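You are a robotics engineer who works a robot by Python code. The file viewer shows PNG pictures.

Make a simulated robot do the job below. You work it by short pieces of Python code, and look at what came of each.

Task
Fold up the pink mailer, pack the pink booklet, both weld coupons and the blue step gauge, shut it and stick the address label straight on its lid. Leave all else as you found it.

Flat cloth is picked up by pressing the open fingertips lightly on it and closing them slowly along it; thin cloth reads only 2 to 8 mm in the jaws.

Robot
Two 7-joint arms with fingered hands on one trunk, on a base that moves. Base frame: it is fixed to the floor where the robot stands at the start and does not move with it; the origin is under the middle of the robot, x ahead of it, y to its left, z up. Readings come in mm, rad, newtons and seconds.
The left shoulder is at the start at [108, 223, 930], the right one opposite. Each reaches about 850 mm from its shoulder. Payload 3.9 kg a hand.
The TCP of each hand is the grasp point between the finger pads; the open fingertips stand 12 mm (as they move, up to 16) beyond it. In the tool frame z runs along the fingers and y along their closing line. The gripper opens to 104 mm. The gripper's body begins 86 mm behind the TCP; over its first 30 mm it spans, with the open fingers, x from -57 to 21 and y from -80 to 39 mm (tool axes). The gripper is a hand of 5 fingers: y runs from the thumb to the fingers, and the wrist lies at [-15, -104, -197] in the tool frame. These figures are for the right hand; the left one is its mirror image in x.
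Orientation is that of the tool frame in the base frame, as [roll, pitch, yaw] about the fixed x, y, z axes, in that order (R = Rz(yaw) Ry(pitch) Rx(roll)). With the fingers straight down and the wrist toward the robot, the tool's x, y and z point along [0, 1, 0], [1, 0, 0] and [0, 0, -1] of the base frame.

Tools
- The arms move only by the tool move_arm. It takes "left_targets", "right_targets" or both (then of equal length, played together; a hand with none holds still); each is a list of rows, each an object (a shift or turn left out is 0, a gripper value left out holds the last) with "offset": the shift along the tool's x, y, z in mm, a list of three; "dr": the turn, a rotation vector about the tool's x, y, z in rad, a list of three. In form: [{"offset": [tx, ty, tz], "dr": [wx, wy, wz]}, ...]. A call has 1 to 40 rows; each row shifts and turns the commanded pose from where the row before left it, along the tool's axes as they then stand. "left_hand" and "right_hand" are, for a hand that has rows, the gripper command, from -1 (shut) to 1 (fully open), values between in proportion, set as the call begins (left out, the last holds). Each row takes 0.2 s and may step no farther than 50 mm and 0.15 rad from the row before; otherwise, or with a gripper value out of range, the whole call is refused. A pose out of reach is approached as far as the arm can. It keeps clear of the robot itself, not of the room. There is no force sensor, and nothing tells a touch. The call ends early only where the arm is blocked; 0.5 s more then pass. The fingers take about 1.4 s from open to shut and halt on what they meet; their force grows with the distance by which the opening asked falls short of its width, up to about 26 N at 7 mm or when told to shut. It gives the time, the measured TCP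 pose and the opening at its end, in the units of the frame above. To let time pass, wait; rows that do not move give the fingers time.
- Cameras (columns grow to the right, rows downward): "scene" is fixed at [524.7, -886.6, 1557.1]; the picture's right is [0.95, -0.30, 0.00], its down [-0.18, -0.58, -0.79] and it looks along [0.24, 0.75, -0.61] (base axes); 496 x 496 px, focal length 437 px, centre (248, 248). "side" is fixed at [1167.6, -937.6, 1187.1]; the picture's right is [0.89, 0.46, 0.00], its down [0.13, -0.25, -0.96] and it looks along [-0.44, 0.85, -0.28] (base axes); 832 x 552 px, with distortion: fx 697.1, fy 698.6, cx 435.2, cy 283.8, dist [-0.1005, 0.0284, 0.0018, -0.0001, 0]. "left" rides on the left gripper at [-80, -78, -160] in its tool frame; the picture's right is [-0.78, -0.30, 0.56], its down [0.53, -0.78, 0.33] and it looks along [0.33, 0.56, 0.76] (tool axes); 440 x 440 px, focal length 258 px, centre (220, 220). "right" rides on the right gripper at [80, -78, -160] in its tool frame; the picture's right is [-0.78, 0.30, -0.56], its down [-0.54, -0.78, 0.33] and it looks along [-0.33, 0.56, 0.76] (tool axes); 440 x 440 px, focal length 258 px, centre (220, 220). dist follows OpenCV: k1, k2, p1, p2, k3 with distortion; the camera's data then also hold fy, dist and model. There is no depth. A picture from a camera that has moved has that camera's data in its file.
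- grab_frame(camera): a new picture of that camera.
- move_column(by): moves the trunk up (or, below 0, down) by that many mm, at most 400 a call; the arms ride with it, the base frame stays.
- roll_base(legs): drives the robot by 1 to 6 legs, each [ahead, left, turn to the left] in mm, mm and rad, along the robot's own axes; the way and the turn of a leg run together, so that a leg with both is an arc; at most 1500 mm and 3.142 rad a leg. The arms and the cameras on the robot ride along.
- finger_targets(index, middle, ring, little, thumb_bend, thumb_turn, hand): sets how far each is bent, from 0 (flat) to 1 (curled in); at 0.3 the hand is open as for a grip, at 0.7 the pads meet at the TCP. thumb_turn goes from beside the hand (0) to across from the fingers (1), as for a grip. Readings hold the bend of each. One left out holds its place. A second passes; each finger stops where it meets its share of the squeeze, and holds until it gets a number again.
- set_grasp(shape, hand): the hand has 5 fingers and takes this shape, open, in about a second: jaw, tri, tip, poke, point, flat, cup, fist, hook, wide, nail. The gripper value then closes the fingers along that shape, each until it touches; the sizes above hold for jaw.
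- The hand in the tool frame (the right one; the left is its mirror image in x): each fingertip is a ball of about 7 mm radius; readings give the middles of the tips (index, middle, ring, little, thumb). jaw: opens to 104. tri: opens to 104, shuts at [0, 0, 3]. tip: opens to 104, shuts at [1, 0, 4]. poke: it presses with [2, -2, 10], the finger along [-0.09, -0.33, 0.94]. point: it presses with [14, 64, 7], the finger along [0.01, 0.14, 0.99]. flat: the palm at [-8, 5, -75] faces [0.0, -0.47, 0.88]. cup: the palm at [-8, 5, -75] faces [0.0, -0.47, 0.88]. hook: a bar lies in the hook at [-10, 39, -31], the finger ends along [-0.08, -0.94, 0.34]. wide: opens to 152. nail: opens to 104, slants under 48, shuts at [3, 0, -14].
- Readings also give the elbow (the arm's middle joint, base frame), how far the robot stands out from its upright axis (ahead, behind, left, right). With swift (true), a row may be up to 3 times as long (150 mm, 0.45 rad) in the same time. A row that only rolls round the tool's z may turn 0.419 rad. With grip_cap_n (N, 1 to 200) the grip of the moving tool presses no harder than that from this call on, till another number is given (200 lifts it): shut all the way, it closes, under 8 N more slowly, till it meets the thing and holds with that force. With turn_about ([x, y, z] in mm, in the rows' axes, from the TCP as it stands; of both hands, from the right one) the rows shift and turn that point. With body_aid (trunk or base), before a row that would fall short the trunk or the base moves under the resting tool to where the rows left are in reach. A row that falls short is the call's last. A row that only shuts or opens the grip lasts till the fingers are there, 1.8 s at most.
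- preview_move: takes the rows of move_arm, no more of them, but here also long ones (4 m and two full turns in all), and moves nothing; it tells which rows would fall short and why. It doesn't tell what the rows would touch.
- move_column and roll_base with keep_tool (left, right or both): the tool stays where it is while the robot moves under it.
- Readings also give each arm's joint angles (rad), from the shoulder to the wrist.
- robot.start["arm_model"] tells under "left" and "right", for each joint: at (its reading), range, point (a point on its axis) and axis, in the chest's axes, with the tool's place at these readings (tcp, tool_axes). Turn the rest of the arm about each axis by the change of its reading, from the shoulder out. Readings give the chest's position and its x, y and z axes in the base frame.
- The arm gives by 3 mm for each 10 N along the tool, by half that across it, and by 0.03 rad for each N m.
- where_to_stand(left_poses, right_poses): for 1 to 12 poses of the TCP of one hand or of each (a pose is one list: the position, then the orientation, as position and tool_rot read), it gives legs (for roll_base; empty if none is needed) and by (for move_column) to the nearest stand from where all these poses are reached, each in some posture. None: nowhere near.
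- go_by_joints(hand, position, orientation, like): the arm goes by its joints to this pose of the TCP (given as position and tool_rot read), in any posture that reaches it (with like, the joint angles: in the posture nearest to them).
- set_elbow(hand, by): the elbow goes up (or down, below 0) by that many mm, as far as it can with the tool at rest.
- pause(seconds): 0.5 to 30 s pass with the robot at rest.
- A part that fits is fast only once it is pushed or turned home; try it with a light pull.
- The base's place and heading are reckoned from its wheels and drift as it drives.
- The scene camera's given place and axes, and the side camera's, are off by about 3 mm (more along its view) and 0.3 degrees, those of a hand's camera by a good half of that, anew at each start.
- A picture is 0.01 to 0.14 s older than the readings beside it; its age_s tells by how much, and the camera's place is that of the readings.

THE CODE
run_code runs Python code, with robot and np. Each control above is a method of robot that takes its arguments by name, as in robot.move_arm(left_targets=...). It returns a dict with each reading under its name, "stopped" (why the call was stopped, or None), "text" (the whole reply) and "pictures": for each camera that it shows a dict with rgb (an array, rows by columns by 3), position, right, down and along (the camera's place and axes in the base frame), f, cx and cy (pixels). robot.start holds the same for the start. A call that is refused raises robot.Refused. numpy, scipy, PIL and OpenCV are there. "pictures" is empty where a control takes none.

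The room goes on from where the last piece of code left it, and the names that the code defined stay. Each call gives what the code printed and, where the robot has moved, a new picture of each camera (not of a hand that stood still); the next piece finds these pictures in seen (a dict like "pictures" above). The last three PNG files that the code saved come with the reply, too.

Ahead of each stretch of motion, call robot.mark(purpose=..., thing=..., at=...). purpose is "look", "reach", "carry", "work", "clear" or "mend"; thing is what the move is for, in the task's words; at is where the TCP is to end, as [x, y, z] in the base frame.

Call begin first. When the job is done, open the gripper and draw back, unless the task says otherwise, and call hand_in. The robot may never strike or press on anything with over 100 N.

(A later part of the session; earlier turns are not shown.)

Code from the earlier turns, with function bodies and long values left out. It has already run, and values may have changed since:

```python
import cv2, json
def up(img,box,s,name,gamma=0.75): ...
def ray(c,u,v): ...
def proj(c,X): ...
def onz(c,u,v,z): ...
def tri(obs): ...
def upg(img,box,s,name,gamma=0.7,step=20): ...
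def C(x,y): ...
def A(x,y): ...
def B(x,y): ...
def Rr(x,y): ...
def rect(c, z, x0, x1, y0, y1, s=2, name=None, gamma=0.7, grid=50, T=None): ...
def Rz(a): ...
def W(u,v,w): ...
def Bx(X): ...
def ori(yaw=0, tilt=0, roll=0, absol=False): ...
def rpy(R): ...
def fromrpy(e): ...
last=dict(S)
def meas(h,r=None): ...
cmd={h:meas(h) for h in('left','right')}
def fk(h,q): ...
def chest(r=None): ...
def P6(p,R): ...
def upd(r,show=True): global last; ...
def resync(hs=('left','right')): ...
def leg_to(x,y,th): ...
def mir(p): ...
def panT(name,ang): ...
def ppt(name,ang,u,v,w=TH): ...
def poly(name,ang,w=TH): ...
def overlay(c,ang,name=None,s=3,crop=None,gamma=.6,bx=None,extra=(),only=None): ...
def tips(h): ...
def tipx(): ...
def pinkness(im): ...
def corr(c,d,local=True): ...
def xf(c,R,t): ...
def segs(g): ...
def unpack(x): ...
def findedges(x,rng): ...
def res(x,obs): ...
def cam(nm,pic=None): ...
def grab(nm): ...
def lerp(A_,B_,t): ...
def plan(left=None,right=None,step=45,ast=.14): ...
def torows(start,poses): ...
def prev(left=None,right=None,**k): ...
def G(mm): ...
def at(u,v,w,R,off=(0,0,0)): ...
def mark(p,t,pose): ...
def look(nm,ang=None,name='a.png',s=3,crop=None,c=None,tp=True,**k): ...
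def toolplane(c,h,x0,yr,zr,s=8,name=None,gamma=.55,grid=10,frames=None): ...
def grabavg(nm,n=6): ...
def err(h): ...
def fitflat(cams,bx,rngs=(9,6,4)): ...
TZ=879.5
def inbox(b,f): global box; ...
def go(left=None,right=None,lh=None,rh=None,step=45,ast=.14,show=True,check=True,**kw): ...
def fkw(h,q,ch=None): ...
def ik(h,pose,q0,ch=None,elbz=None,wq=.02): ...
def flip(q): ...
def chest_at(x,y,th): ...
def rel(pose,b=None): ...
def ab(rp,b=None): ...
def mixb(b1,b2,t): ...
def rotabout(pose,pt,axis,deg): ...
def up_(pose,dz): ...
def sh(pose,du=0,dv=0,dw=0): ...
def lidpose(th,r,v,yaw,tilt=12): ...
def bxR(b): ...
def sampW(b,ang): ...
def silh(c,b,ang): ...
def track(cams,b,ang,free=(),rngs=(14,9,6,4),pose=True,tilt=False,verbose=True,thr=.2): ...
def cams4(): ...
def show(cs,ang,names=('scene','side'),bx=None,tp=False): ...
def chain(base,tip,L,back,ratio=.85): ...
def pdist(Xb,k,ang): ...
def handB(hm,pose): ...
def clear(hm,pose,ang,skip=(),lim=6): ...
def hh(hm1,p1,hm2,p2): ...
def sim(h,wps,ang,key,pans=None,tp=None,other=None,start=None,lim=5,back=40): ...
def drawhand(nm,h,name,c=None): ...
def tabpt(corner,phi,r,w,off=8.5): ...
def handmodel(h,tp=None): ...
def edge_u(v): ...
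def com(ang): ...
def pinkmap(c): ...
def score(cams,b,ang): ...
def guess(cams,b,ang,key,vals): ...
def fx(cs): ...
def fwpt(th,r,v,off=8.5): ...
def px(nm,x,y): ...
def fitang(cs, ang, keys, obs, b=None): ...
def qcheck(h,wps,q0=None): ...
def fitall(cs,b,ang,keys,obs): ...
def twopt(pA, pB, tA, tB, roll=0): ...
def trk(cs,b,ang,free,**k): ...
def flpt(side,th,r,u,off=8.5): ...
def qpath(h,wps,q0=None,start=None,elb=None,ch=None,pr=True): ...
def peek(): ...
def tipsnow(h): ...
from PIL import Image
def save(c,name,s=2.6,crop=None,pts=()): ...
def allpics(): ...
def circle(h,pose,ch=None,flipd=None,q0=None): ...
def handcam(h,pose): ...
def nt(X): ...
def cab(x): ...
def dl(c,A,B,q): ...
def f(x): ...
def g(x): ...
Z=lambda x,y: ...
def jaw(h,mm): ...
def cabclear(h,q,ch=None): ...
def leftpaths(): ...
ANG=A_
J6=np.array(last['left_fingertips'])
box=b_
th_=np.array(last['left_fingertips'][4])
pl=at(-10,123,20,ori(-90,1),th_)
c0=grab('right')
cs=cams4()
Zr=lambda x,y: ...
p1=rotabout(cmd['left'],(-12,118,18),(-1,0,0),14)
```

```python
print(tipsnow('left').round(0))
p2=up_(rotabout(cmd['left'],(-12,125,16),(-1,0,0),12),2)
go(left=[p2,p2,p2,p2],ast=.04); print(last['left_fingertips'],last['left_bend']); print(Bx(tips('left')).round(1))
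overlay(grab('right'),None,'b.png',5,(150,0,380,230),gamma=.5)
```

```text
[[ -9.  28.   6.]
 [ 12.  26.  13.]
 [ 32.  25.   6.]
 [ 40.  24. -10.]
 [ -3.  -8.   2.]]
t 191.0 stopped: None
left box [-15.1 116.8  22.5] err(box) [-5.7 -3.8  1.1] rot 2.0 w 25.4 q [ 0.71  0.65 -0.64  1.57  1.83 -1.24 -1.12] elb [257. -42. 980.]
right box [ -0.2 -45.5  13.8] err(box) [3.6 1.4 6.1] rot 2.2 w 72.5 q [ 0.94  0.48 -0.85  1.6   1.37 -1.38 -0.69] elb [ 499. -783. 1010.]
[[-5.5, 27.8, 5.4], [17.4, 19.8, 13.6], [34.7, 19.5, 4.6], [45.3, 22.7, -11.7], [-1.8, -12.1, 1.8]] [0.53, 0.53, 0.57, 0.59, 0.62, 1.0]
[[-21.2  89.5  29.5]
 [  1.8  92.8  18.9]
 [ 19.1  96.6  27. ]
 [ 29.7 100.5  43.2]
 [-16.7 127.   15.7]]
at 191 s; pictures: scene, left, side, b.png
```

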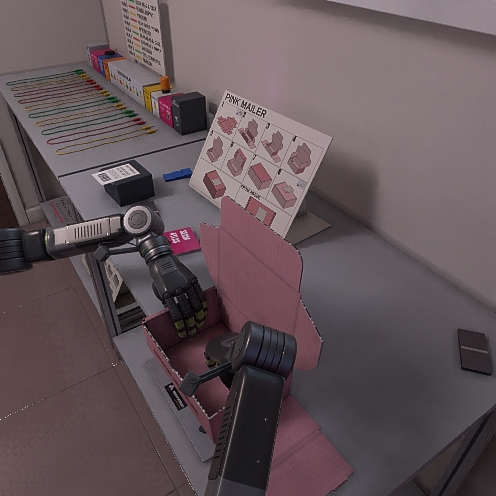

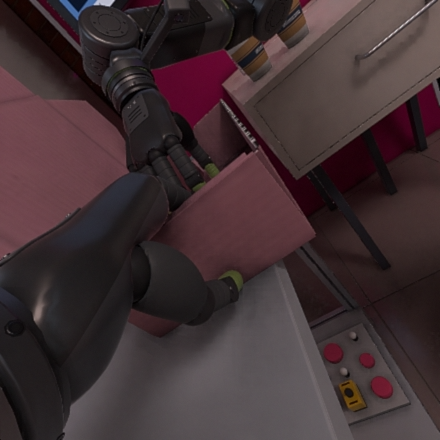

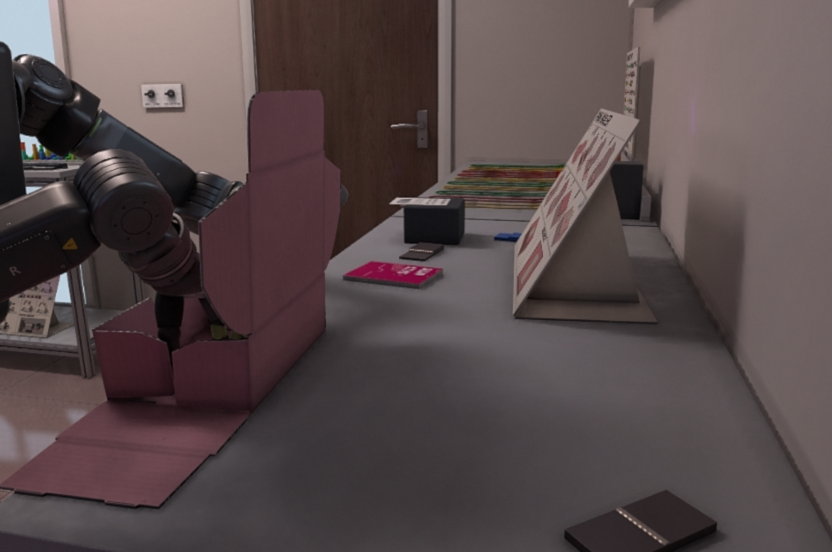

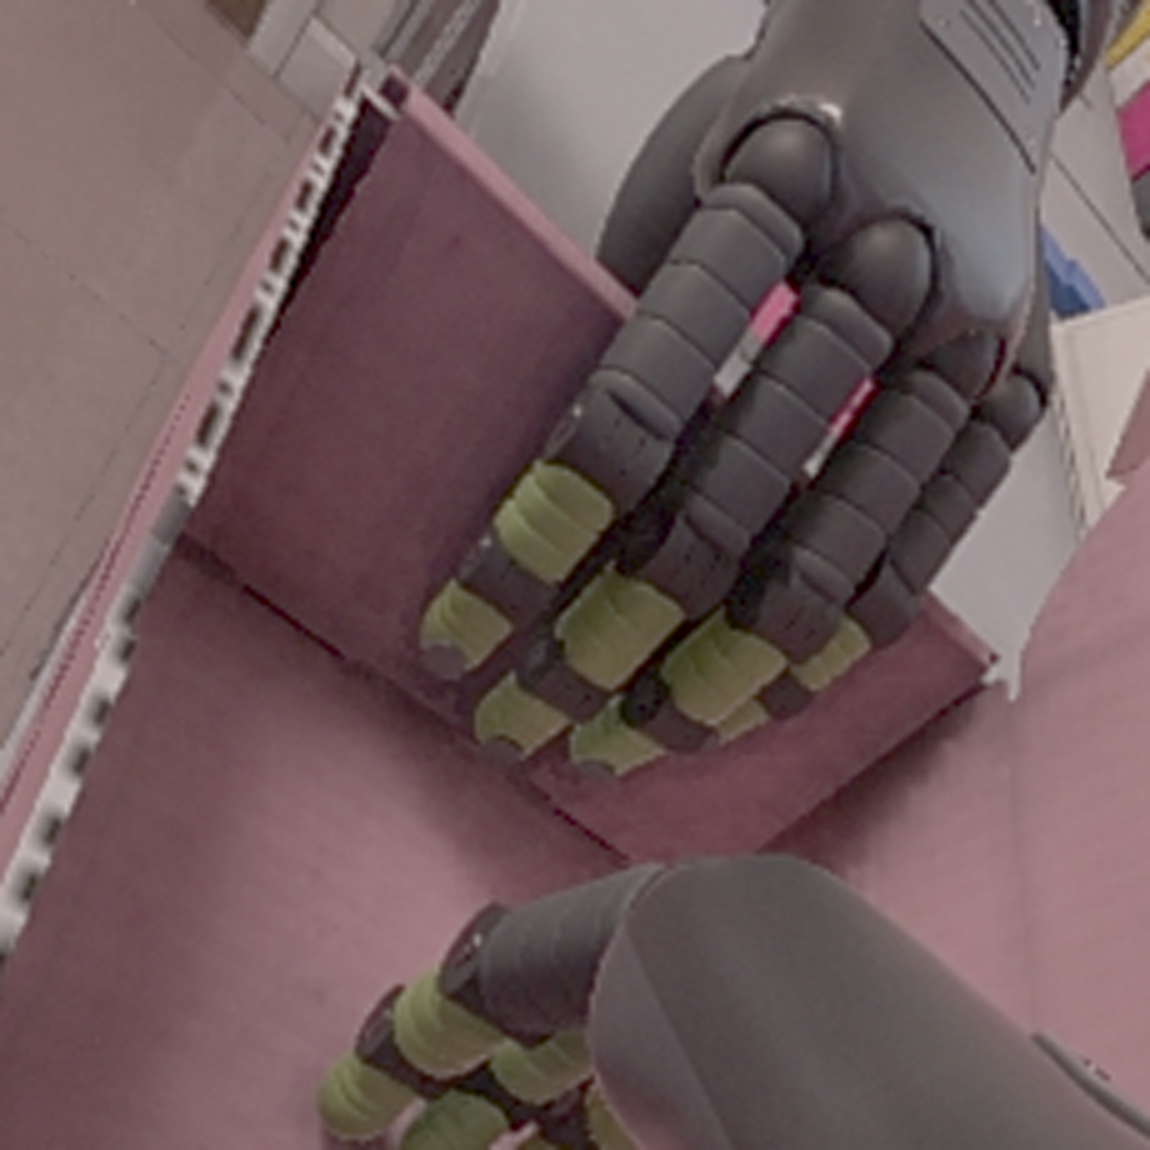

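```python
cs=cams4(); print(tipsnow('left').round(0))
b_,A_=trk(cs,{**box,'a':box['a']+.07},{**ANG,'outL':90,'rimL':70,'inL':98},['back','lid','front'],rngs=(12,7,5,4)); box=b_; ANG=A_
print(Bx(tips('left')).round(1)); print(Bx(tips('right')).round(1))
for nm,p in {'tabA':(243,586),'tabB':(343,659),'tabC':(556,809),'tabD':(630,861)}.items():
    print(nm,[Bx(onz(cs['right'],*Zr(*p),TZ+w)).round(1) for w in(2,)])
overlay(cs['left'],None,'a.png',12,(210,125,300,215),gamma=.45)
overlay(cs['left'],ANG,'b.png',12,(210,125,300,215),gamma=.45,only=('outL','rimL','inL','front'))
overlay(cs['right'],ANG,'c.png',5,(150,0,380,230),gamma=.5,only=('outL','rimL','inL','front','base'))
```

```text
[[ -8.  26.   7.]
 [ 15.  18.  15.]
 [ 32.  19.   6.]
 [ 44.  22. -11.]
 [ -4. -14.   3.]]
track n 287 med 0.61 pose [ 621.5 -389.    18.4] tilt  {'back': (86.6, 0.5), 'lid': (0.9, 0.7), 'front': (84.9, 0.7)}
[[-20.1  86.2  29.5]
 [  3.1  88.1  18.9]
 [ 20.6  90.8  27. ]
 [ 31.3  94.1  43.2]
 [-13.4 123.3  15.7]]
[[ -7.   -6.2   9.5]
 [ 10.2  -7.9   9.9]
 [ 25.3  -9.2  14.1]
 [ 40.2 -10.   28.6]
 [-13.8 -93.7  10.2]]
tabA [array([-53.3,  96.2,   2. ])]
tabB [array([-28.4,  95.9,   2. ])]
tabC [array([31.6, 96.5,  2. ])]
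tabD [array([55.2, 96.8,  2. ])]
at 191 s; pictures: scene, side, a.png, b.png, c.png
```

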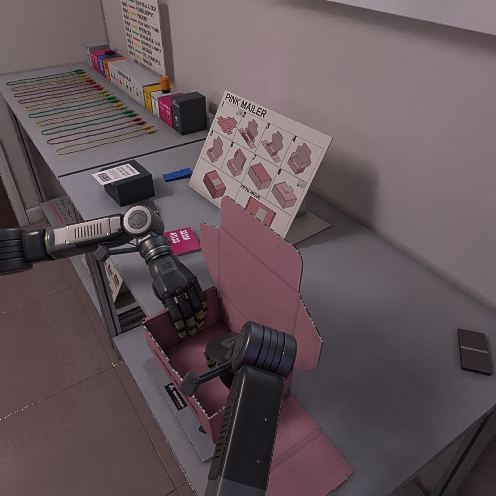

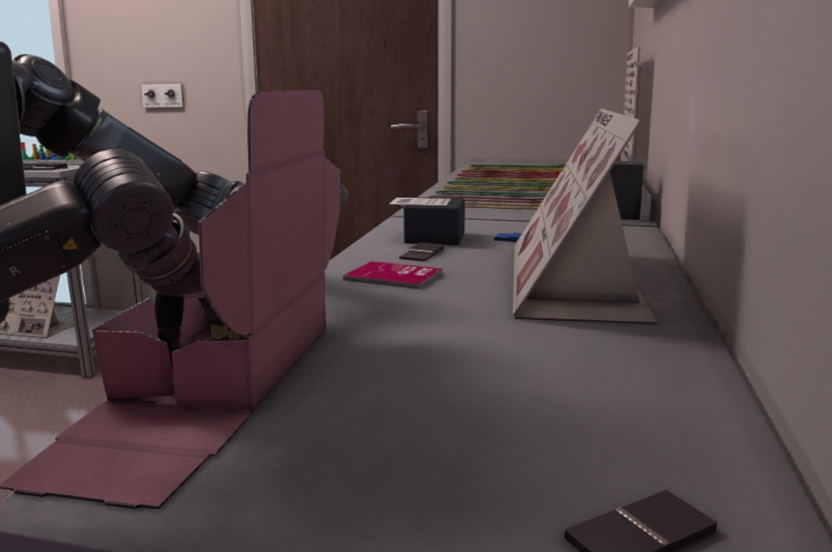

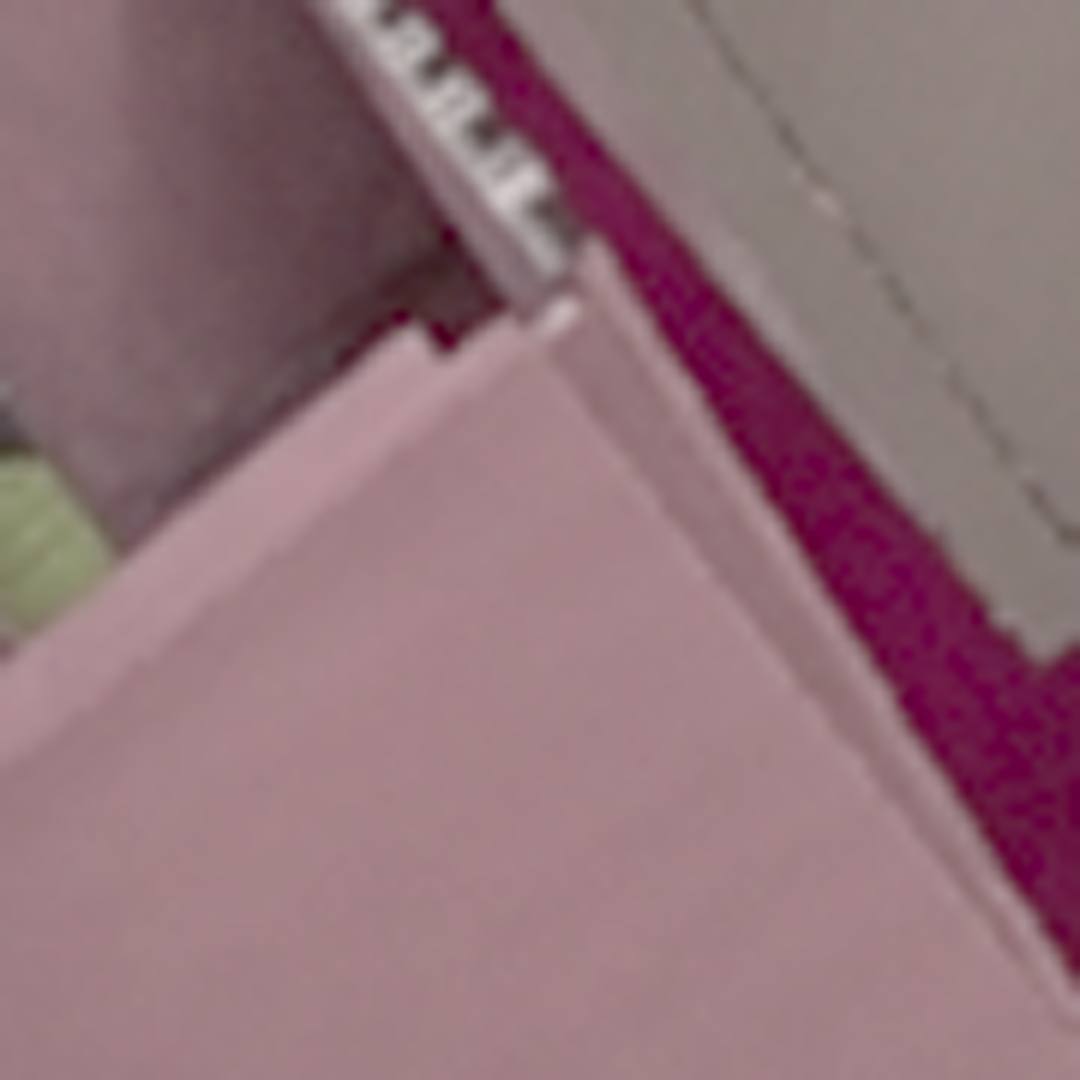

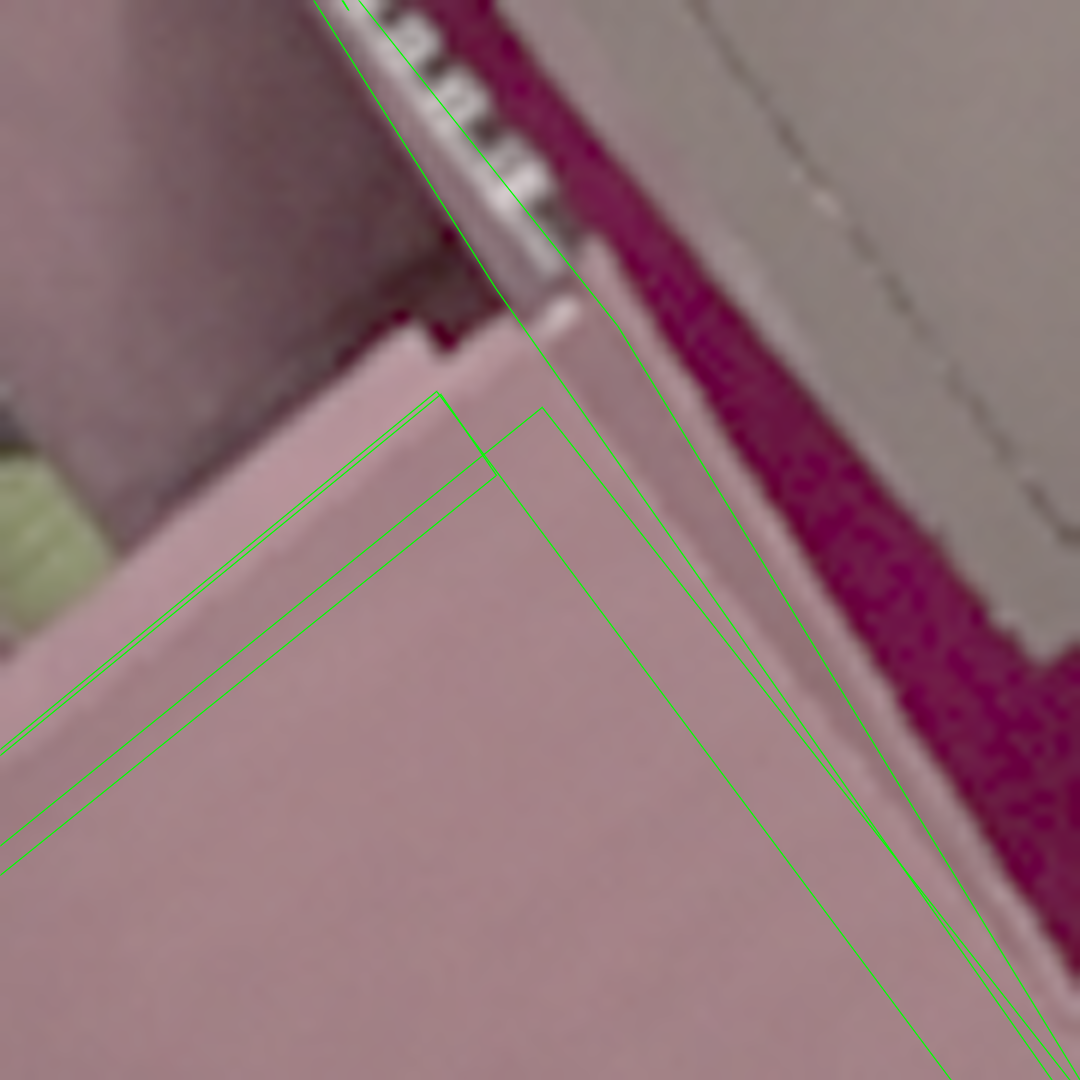

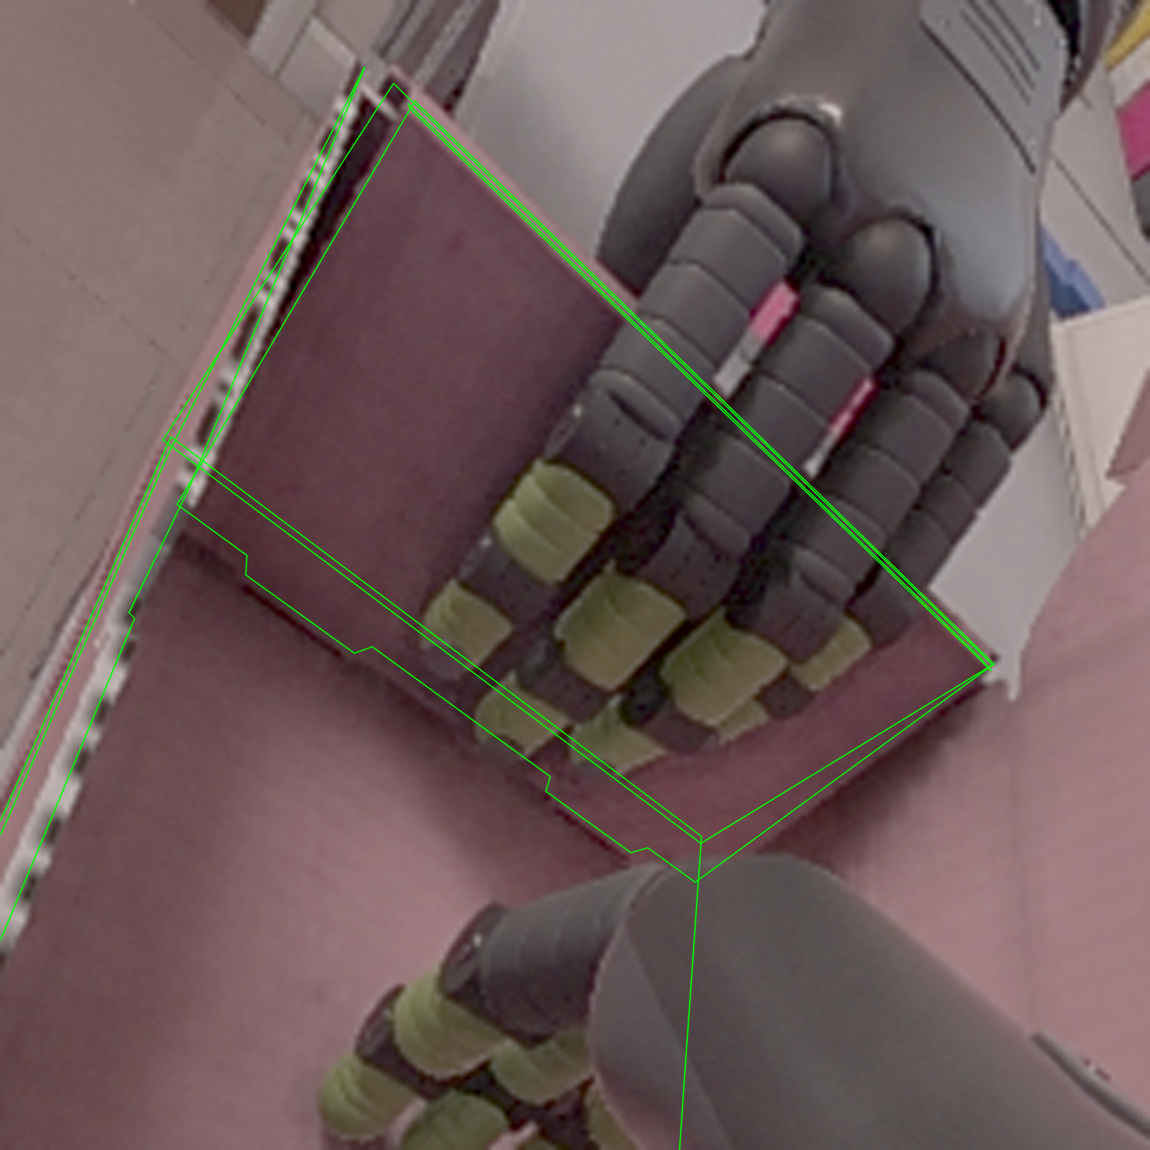

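```python
upd(robot.finger_targets(index=.46,middle=.46,ring=.46,little=.4,thumb_bend=.6,hand='left'),False); tp_=np.array(last['left_fingertips']); print(tp_,last['left_bend'])
pn=at(-8,127.5,37,ori(-90,-20),tp_[4]); print(Bx(tp_@pn[1].T+pn[0]).round(1))
print(clear(handmodel('left',tp_),pn,ANG,lim=10), hh(handmodel('left',tp_),pn,handmodel('right'),meas('right')))
sim('left',[pn],ANG,None,tp=tp_); _=qpath('left',[pn]); r=prev(left=[pn])
```

```text
[[ -5.9  36.8   3.9]
 [ 13.4  37.    9.6]
 [ 32.   38.1   1.9]
 [ 43.5  36.7 -11.4]
 [  0.2 -17.2   2.9]] [0.47, 0.45, 0.46, 0.48, 0.63, 1.0]
[[-14.1  77.1  17.6]
 [  5.2  78.9  12.2]
 [ 23.8  75.2  19. ]
 [ 35.3  72.   32. ]
 [ -8.  127.5  37. ]]
{'base': (3.0, 'middle3'), 'ftL': (-3.7, 'thumb2'), 'btL': (6.7, 'thumb3'), 'outL': (-7.7, 'thumb2'), 'rimL': (-7.6, 'thumb2'), 'inL': (-2.6, 'thumb2'), 'table': (5.0, 'middle3')} (25, 'ring1', 'middle1')
0 None None None {'ftL': (-3.7, 'thumb2'), 'btL': (2.5, 'little1'), 'outL': (-7.7, 'thumb2'), 'rimL': (-7.6, 'thumb2'), 'inL': (-2.7, 'little1'), 'table': (3.7, 'thumb3'), 'base': (3.0, 'middle3')} 
0 [ 0.93  0.32 -0.7   1.62  1.05 -1.85 -0.61] elb [ 348. -121.  996.] j6 0.16 e0
6 rows: every row is in reach
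left fingertips at the last pose, as now bent (base frame): [[581.0, -319.0, 896.0], [599.0, -311.0, 891.0], [618.0, -309.0, 897.0], [634.0, -317.0, 908.0], [571.0, -270.0, 916.0]]
at 193 s; pictures: scene, left, side
```

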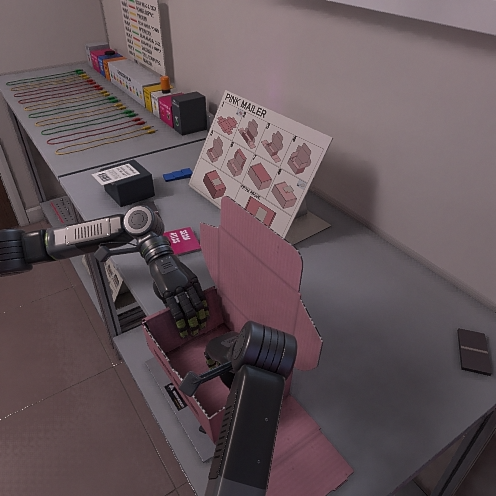

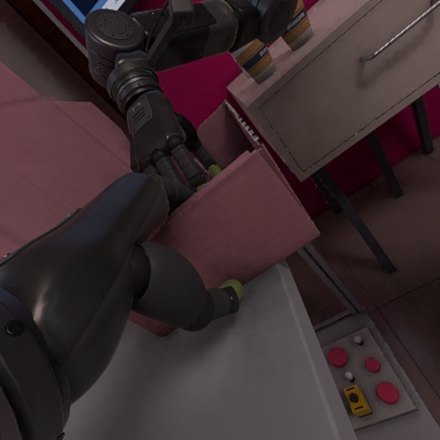

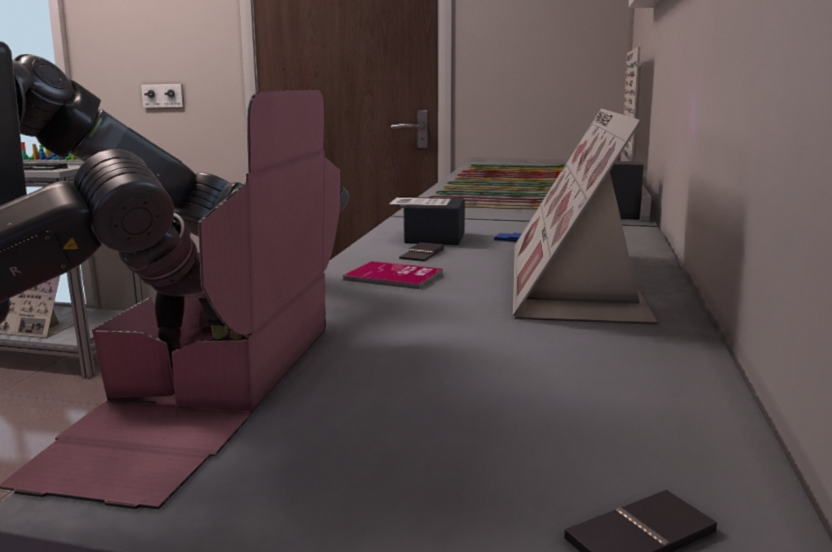

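```python
c=grab('left'); p,R=meas('left')
ys=np.arange(-90,70,.2); zs=np.arange(-120,25,.2); Y,Z_=np.meshgrid(ys,zs)
X=np.stack([np.zeros_like(Y),Y,Z_],-1)@R.T+p; uv=proj(c,X).astype(np.float32)
im=cv2.remap(c['rgb'],uv[...,0],uv[...,1],cv2.INTER_CUBIC); im=((im/255.)**.45*255).astype(np.uint8).copy()
for y in range(-80,70,20):
    for z in range(-120,25,20): cv2.drawMarker(im,(int((y+90)*5),int((z+120)*5)),(0,255,255),cv2.MARKER_CROSS,9,1)
    cv2.putText(im,str(y),(int((y+90)*5)-10,12),0,.45,(255,255,0),1)
for z in range(-100,25,20): cv2.putText(im,str(z),(2,int((z+120)*5)),0,.45,(255,255,0),1)
hm=handmodel('left',tipsnow('left'))
for C_,r_,n_ in zip(*hm):
    if n_.startswith('thumb'): cv2.circle(im,(int((C_[1]+90)*5),int((C_[2]+120)*5)),int(r_*5),(0,255,0),1)
Image.fromarray(im).save('a.png'); print(tipsnow('left').round(0))
```

```text
[[ -8.  34.   6.]
 [ 12.  34.  10.]
 [ 30.  36.   3.]
 [ 43.  44. -12.]
 [ -3. -19.   3.]]
at 193 s; pictures: scene, side, a.png
```

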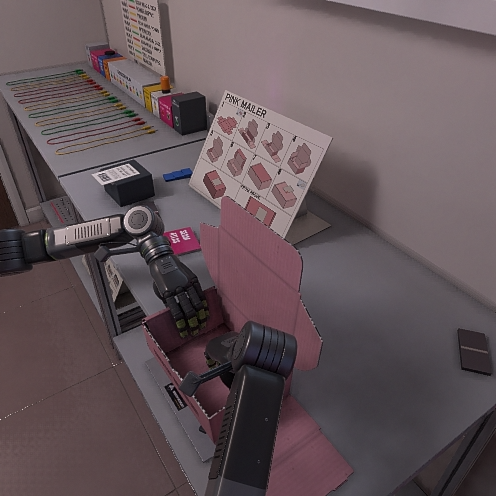

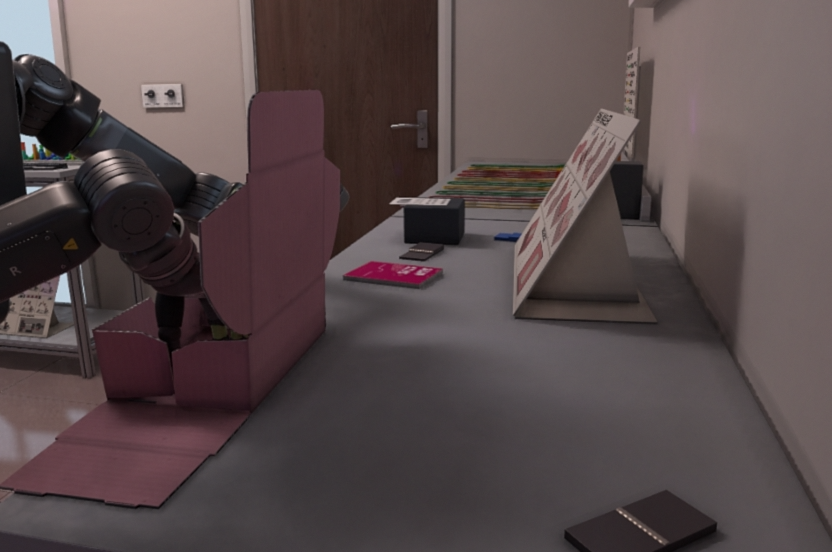

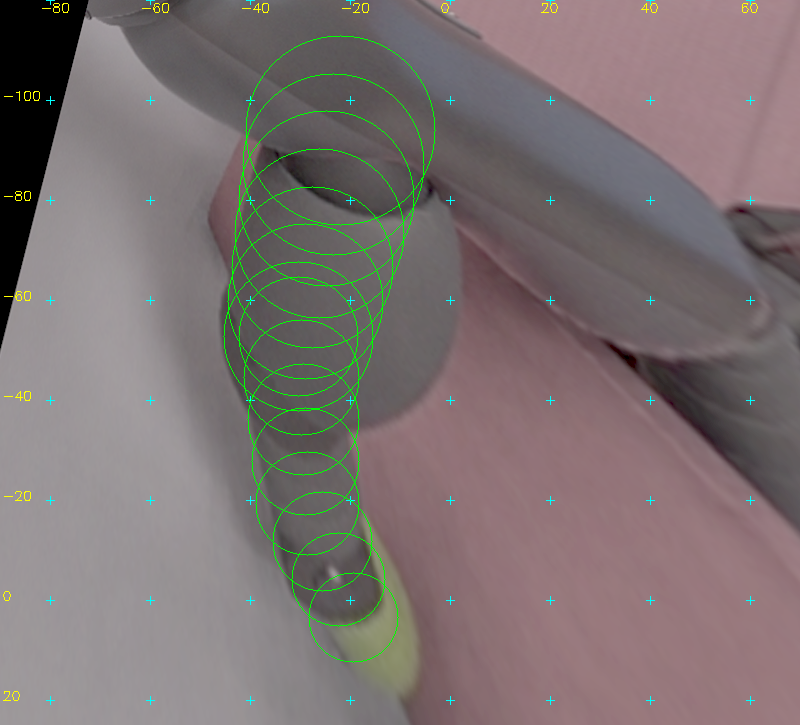

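```python
J4=jaw('right',46); J4[:,2]-=2.5
Rk=ori(90,23)
k3=at(-3,110,26.5,Rk); print(Bx(J4@k3[1].T+k3[0]).round(1))
k0=at(-3,-35,45,ori(86,3)); k1=at(-8,45,105,ori(88,14)); k2=at(-3,108,100,Rk)
e1=sh(cmd['left'],0,4,85); e2=at(-35,255,135,ori(-84,22))
A3={**ANG,'outL':90,'rimL':88,'inL':80}
sim('left',[e1,e2],A3,None,tp=J6); sim('right',[k0,k1,k2,k3],A3,None,tp=J4,start=up_(meas('right'),4),other=(handmodel('left',J6),e2))
print(hh(handmodel('left',J6),e1,handmodel('right',J4),k0),hh(handmodel('left',J6),e2,handmodel('right',J4),k1))
_=qpath('left',[e1,e2]); q,_=qpath('right',[k0,k1,k2,k3]); print(cabclear('right',q))
```

```text
[[ -9.  139.6  33.6]
 [  8.  139.7  33.2]
 [ 24.4 139.1  37.3]
 [ 39.4 133.   51.1]
 [ -3.   83.   10.7]]
0 None None None {'rimL': (3.6, 'little1'), 'inL': (3.6, 'little1'), 'table': (1.9, 'thumb3')} 
1 None None None {} 
0 None None None {} (198, 'middle1', 'middle2')
1 None None None {} (109, 'middle1', 'middle2')
2 None None None {} (57, 'middle1', 'middle2')
3 None None None {'outL': (-1.6, 'little1'), 'rimL': (-1.6, 'little1'), 'base': (-0.3, 'thumb3'), 'btL': (2.2, 'little1'), 'inL': (1.9, 'little1'), 'table': (1.7, 'thumb3')} (89, 'middle1', 'middle3')
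(64, 'middle3', 'middle1') (109, 'middle2', 'middle1')
0 [ 0.82  0.67 -0.56  1.62  1.88 -1.32 -0.96] elb [ 268.  -36. 1006.] j6 0.69 e0
1 [ 0.68  1.06 -0.4   1.77  2.05 -1.31 -0.94] elb [ 167.   29. 1057.] j6 0.70 e0
0 [ 1.    0.44 -0.84  1.53  1.46 -1.42 -0.75] elb [ 508. -766. 1019.] j6 0.58 e0
1 [ 1.07  0.34 -0.85  1.53  1.56 -1.32 -0.68] elb [ 520. -730. 1031.] j6 0.69 e0
2 [ 1.06  0.24 -0.9   1.43  1.64 -1.16 -0.78] elb [ 516. -699. 1022.] j2 0.64 e0
3 [ 0.96  0.23 -0.96  1.36  1.64 -1.08 -0.94] elb [ 499. -701.  995.] j2 0.64 e0
(112, 209)
at 193 s; pictures: none, as the robot has not moved
```

```python
Rk=ori(90,22); k3=at(-3,110,33,Rk); k2=at(-3,108,102,Rk)
mark('reach','left side wall of the pink mailer',k3)
go(left=[e1,e2],right=[k0,k1,k2,k3],lh=G(60),rh=G(46),step=[40,45,45,24])
cs=cams4(); b_,A_=trk(cs,box,A3,['back','lid','front'],rngs=(9,6,4)); box=b_; ANG=A_
show(cs,ANG,('scene','right','left'),tp=True); print(Bx(tips('right')).round(1))
```

```text
t 196.0 stopped: None
left box [-35.1 255.5 132.9] err(box) [-0.1  0.5 -2.1] rot 0.5 w 61.0 q [ 0.65  1.06 -0.36  1.8   2.03 -1.32 -0.92] elb [ 167.   29. 1053.]
right box [ -2.9 107.5  29.6] err(box) [ 0.1 -2.5 -3.4] rot 0.4 w 45.5 q [ 0.88  0.19 -0.81  1.39  1.51 -1.19 -0.91] elb [ 487. -689.  976.]
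track n 271 med 0.63 pose [ 621.4 -389.1   18.4] tilt  {'back': (86.4, 0.4), 'lid': (1.1, 0.6), 'front': (87.4, 0.6)}
[[ -8.9 137.1  36.7]
 [  7.8 136.7  36.9]
 [ 23.9 136.7  41. ]
 [ 39.6 133.6  55.5]
 [ -3.2  80.2  15.9]]
at 196 s; pictures: scene, right, left, side, a.png, b.png, c.png
```

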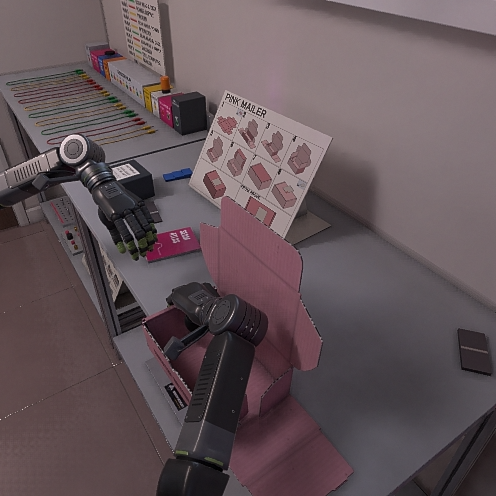

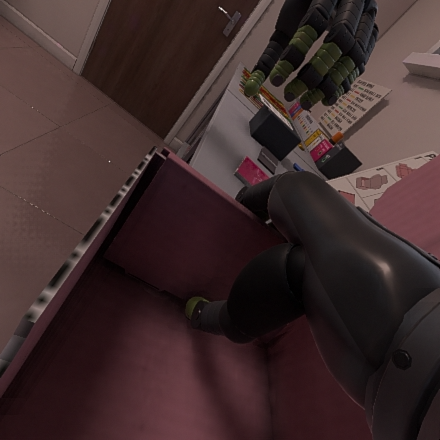

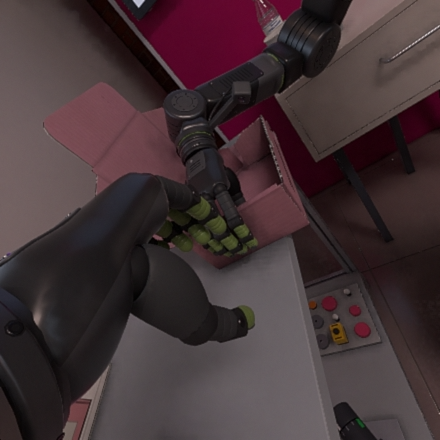

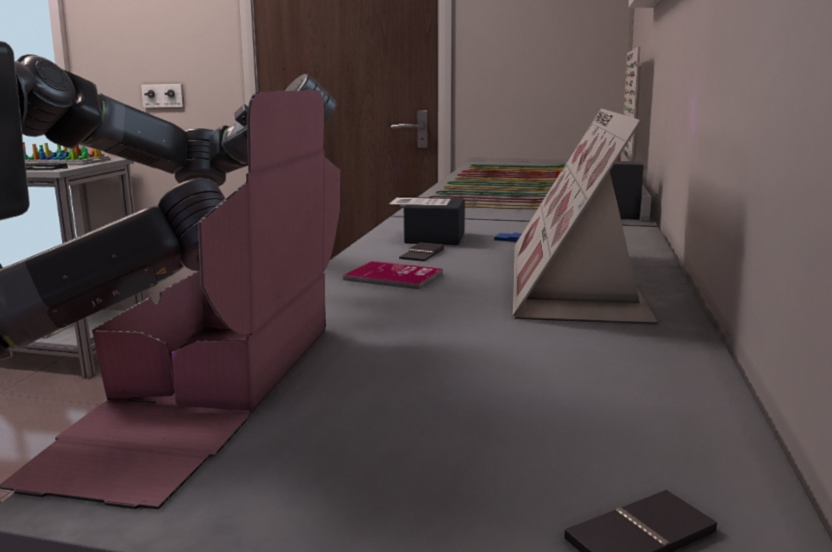

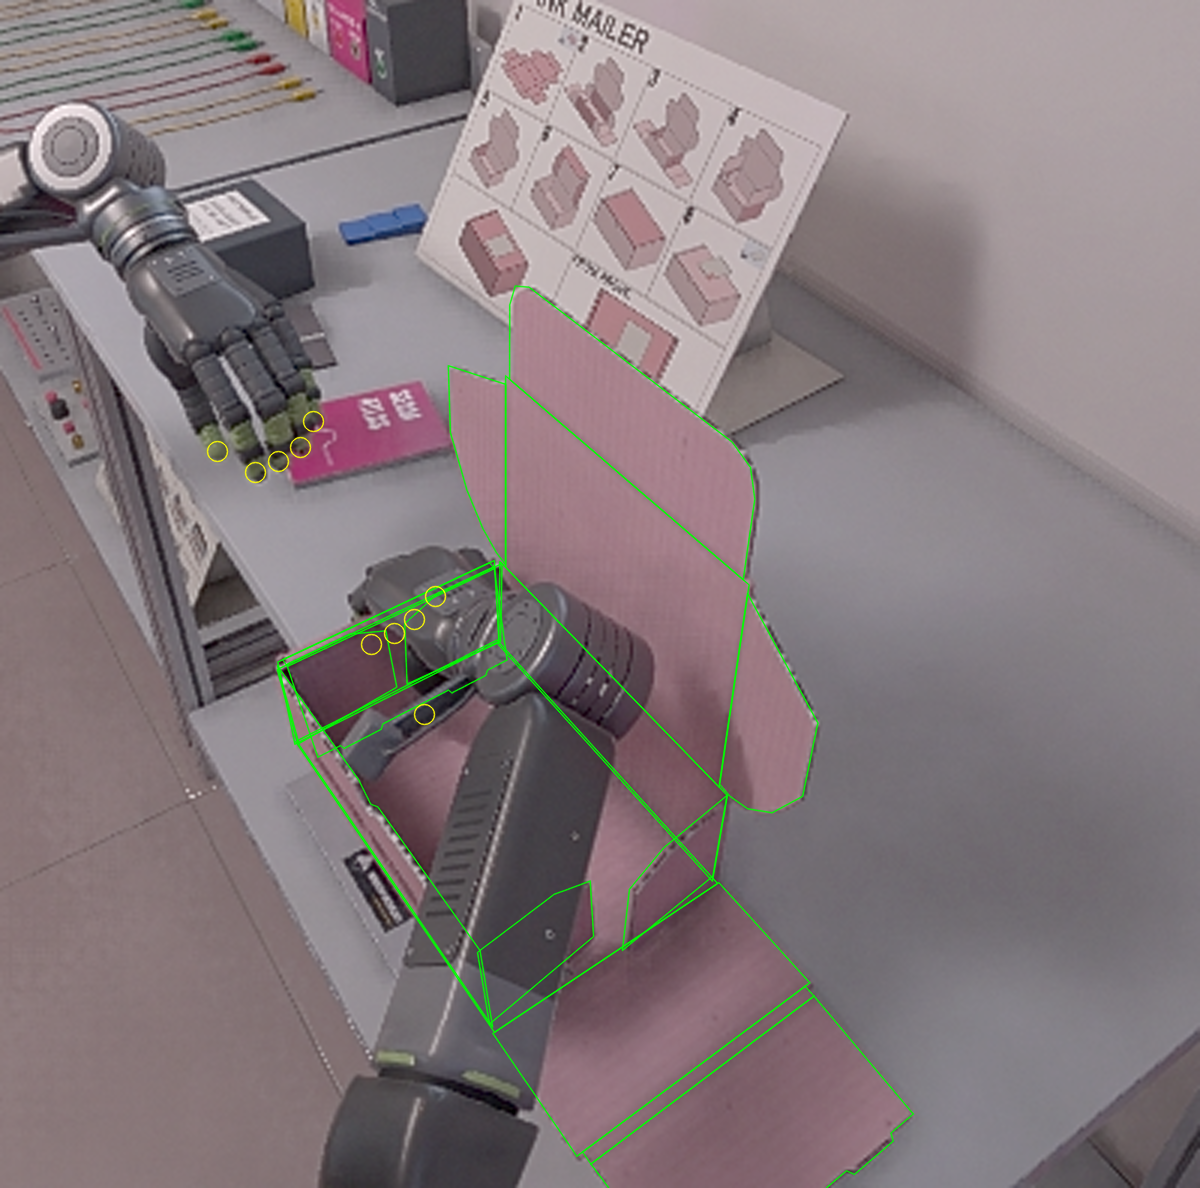

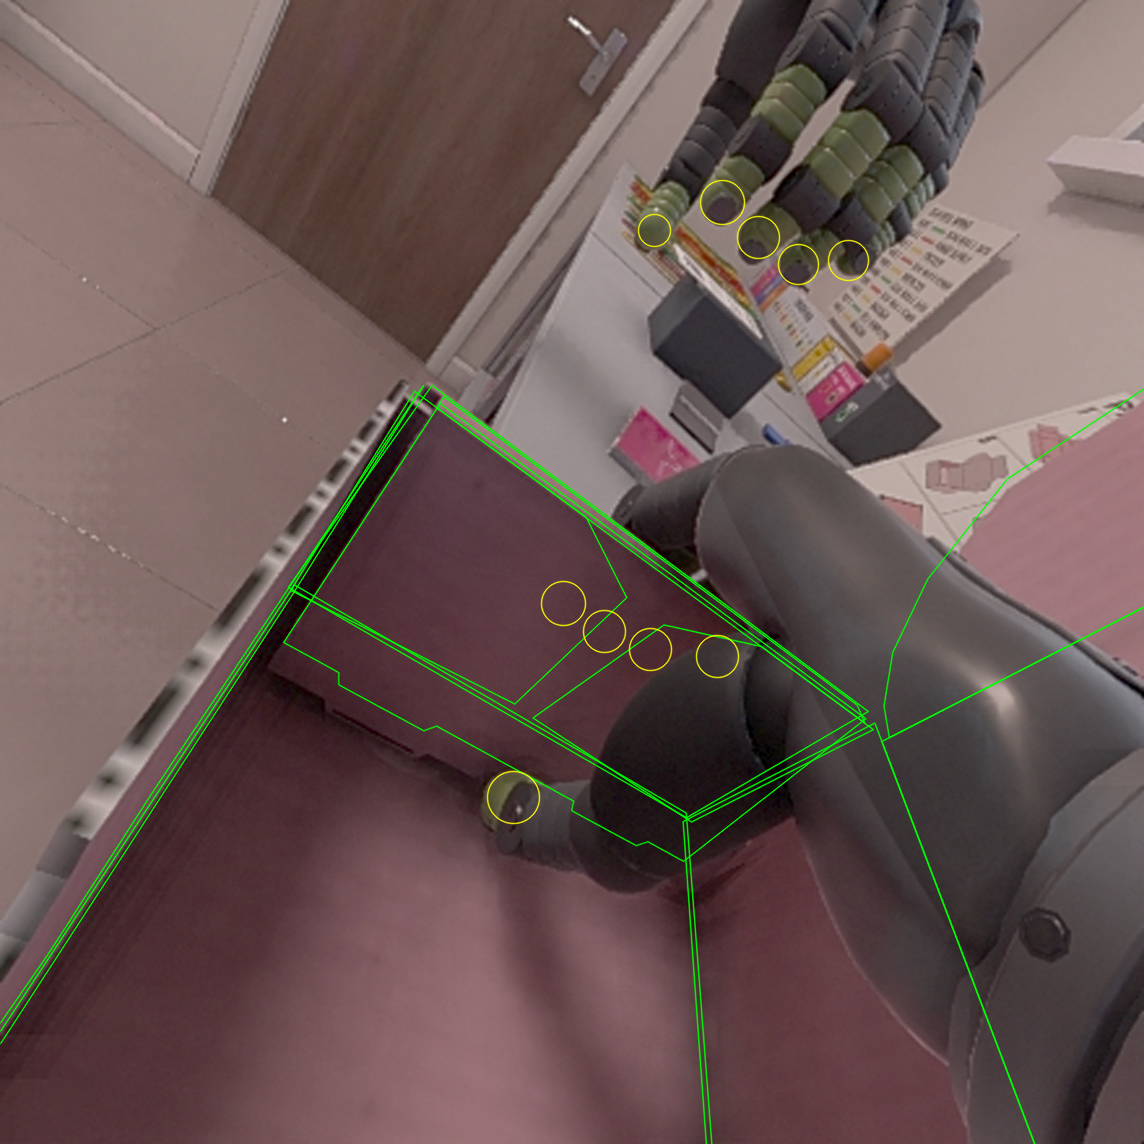

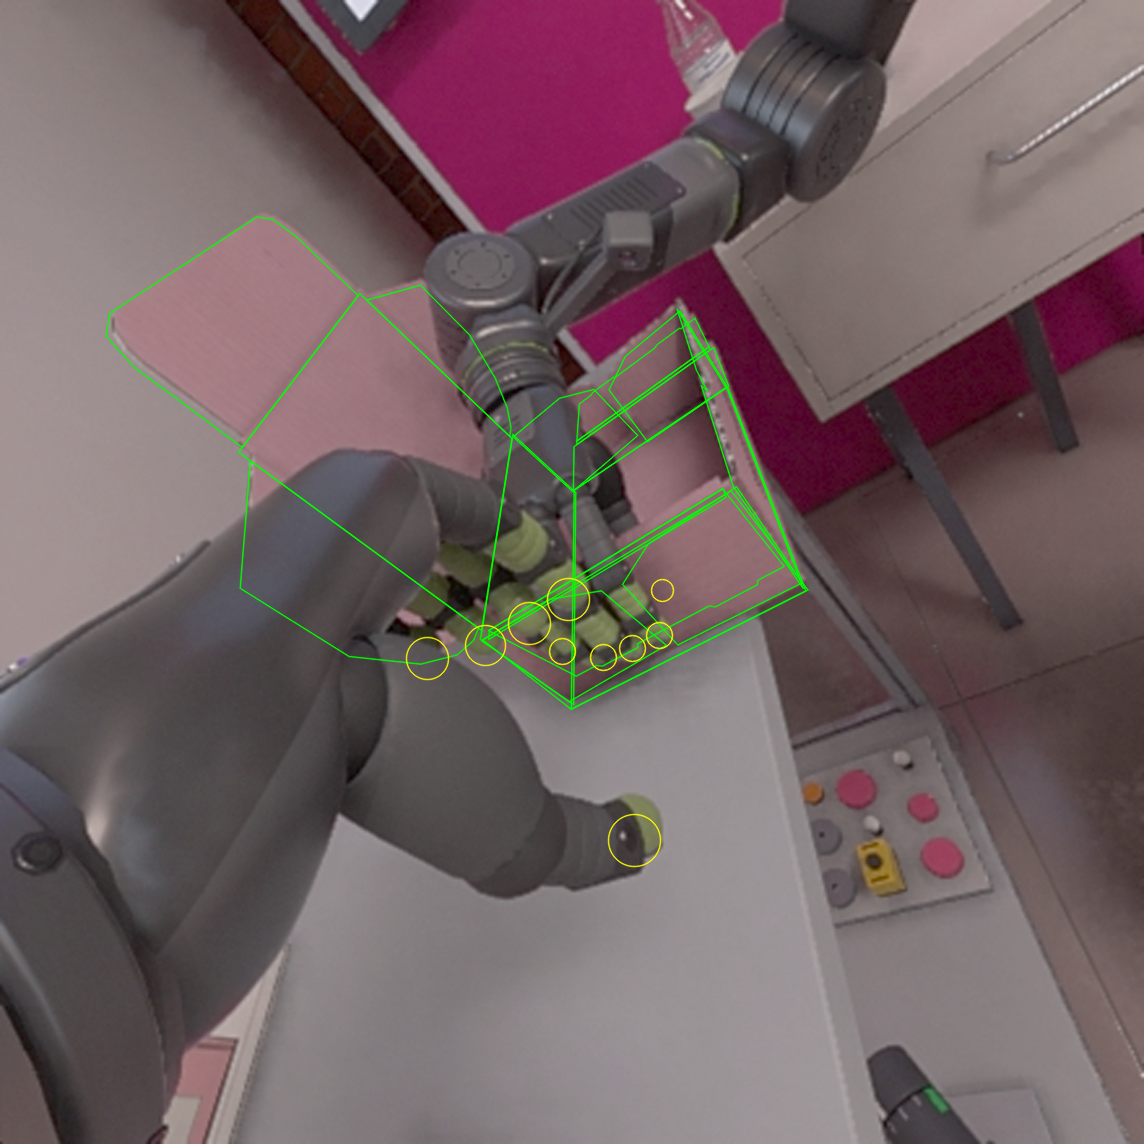

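```python
p=sh(cmd['right'],0,3,0)
mark('work','left side wall of the pink mailer, locked',p)
go(right=[p,p,p,p,p,p,p,p],rh=-1); print(last['right_fingertips'],last['right_bend']); print(Bx(tips('right')).round(1))
cs=cams4(); overlay(cs['right'],None,'a.png',5,(60,130,290,360),gamma=.45)
```

```text
t 198.3 stopped: None
left box [-35.  255.5 132.8] err(box) [-0.3  0.4 -2.2] rot 0.5 w 61.0 q [ 0.65  1.06 -0.36  1.8   2.03 -1.32 -0.92] elb [ 167.   29. 1053.]
right box [ -3.5 111.4  31.9] err(box) [-0.7 -1.7 -1.1] rot 0.3 w 14.4 q [ 0.89  0.18 -0.82  1.39  1.5  -1.19 -0.9 ] elb [ 488. -687.  976.]
[[6.8, 9.8, 2.6], [-9.5, 8.5, 2.9], [-26.6, 10.3, -1.3], [-44.3, 24.4, -13.7], [1.9, -10.2, 0.4]] [0.7, 0.7, 0.69, 0.59, 0.63, 1.0]
[[-10.3 121.5  33.1]
 [  6.  120.4  32.4]
 [ 23.1 120.6  37. ]
 [ 40.7 129.1  53.9]
 [ -5.3 102.1  27.7]]
at 198 s; pictures: scene, right, side, a.png
```

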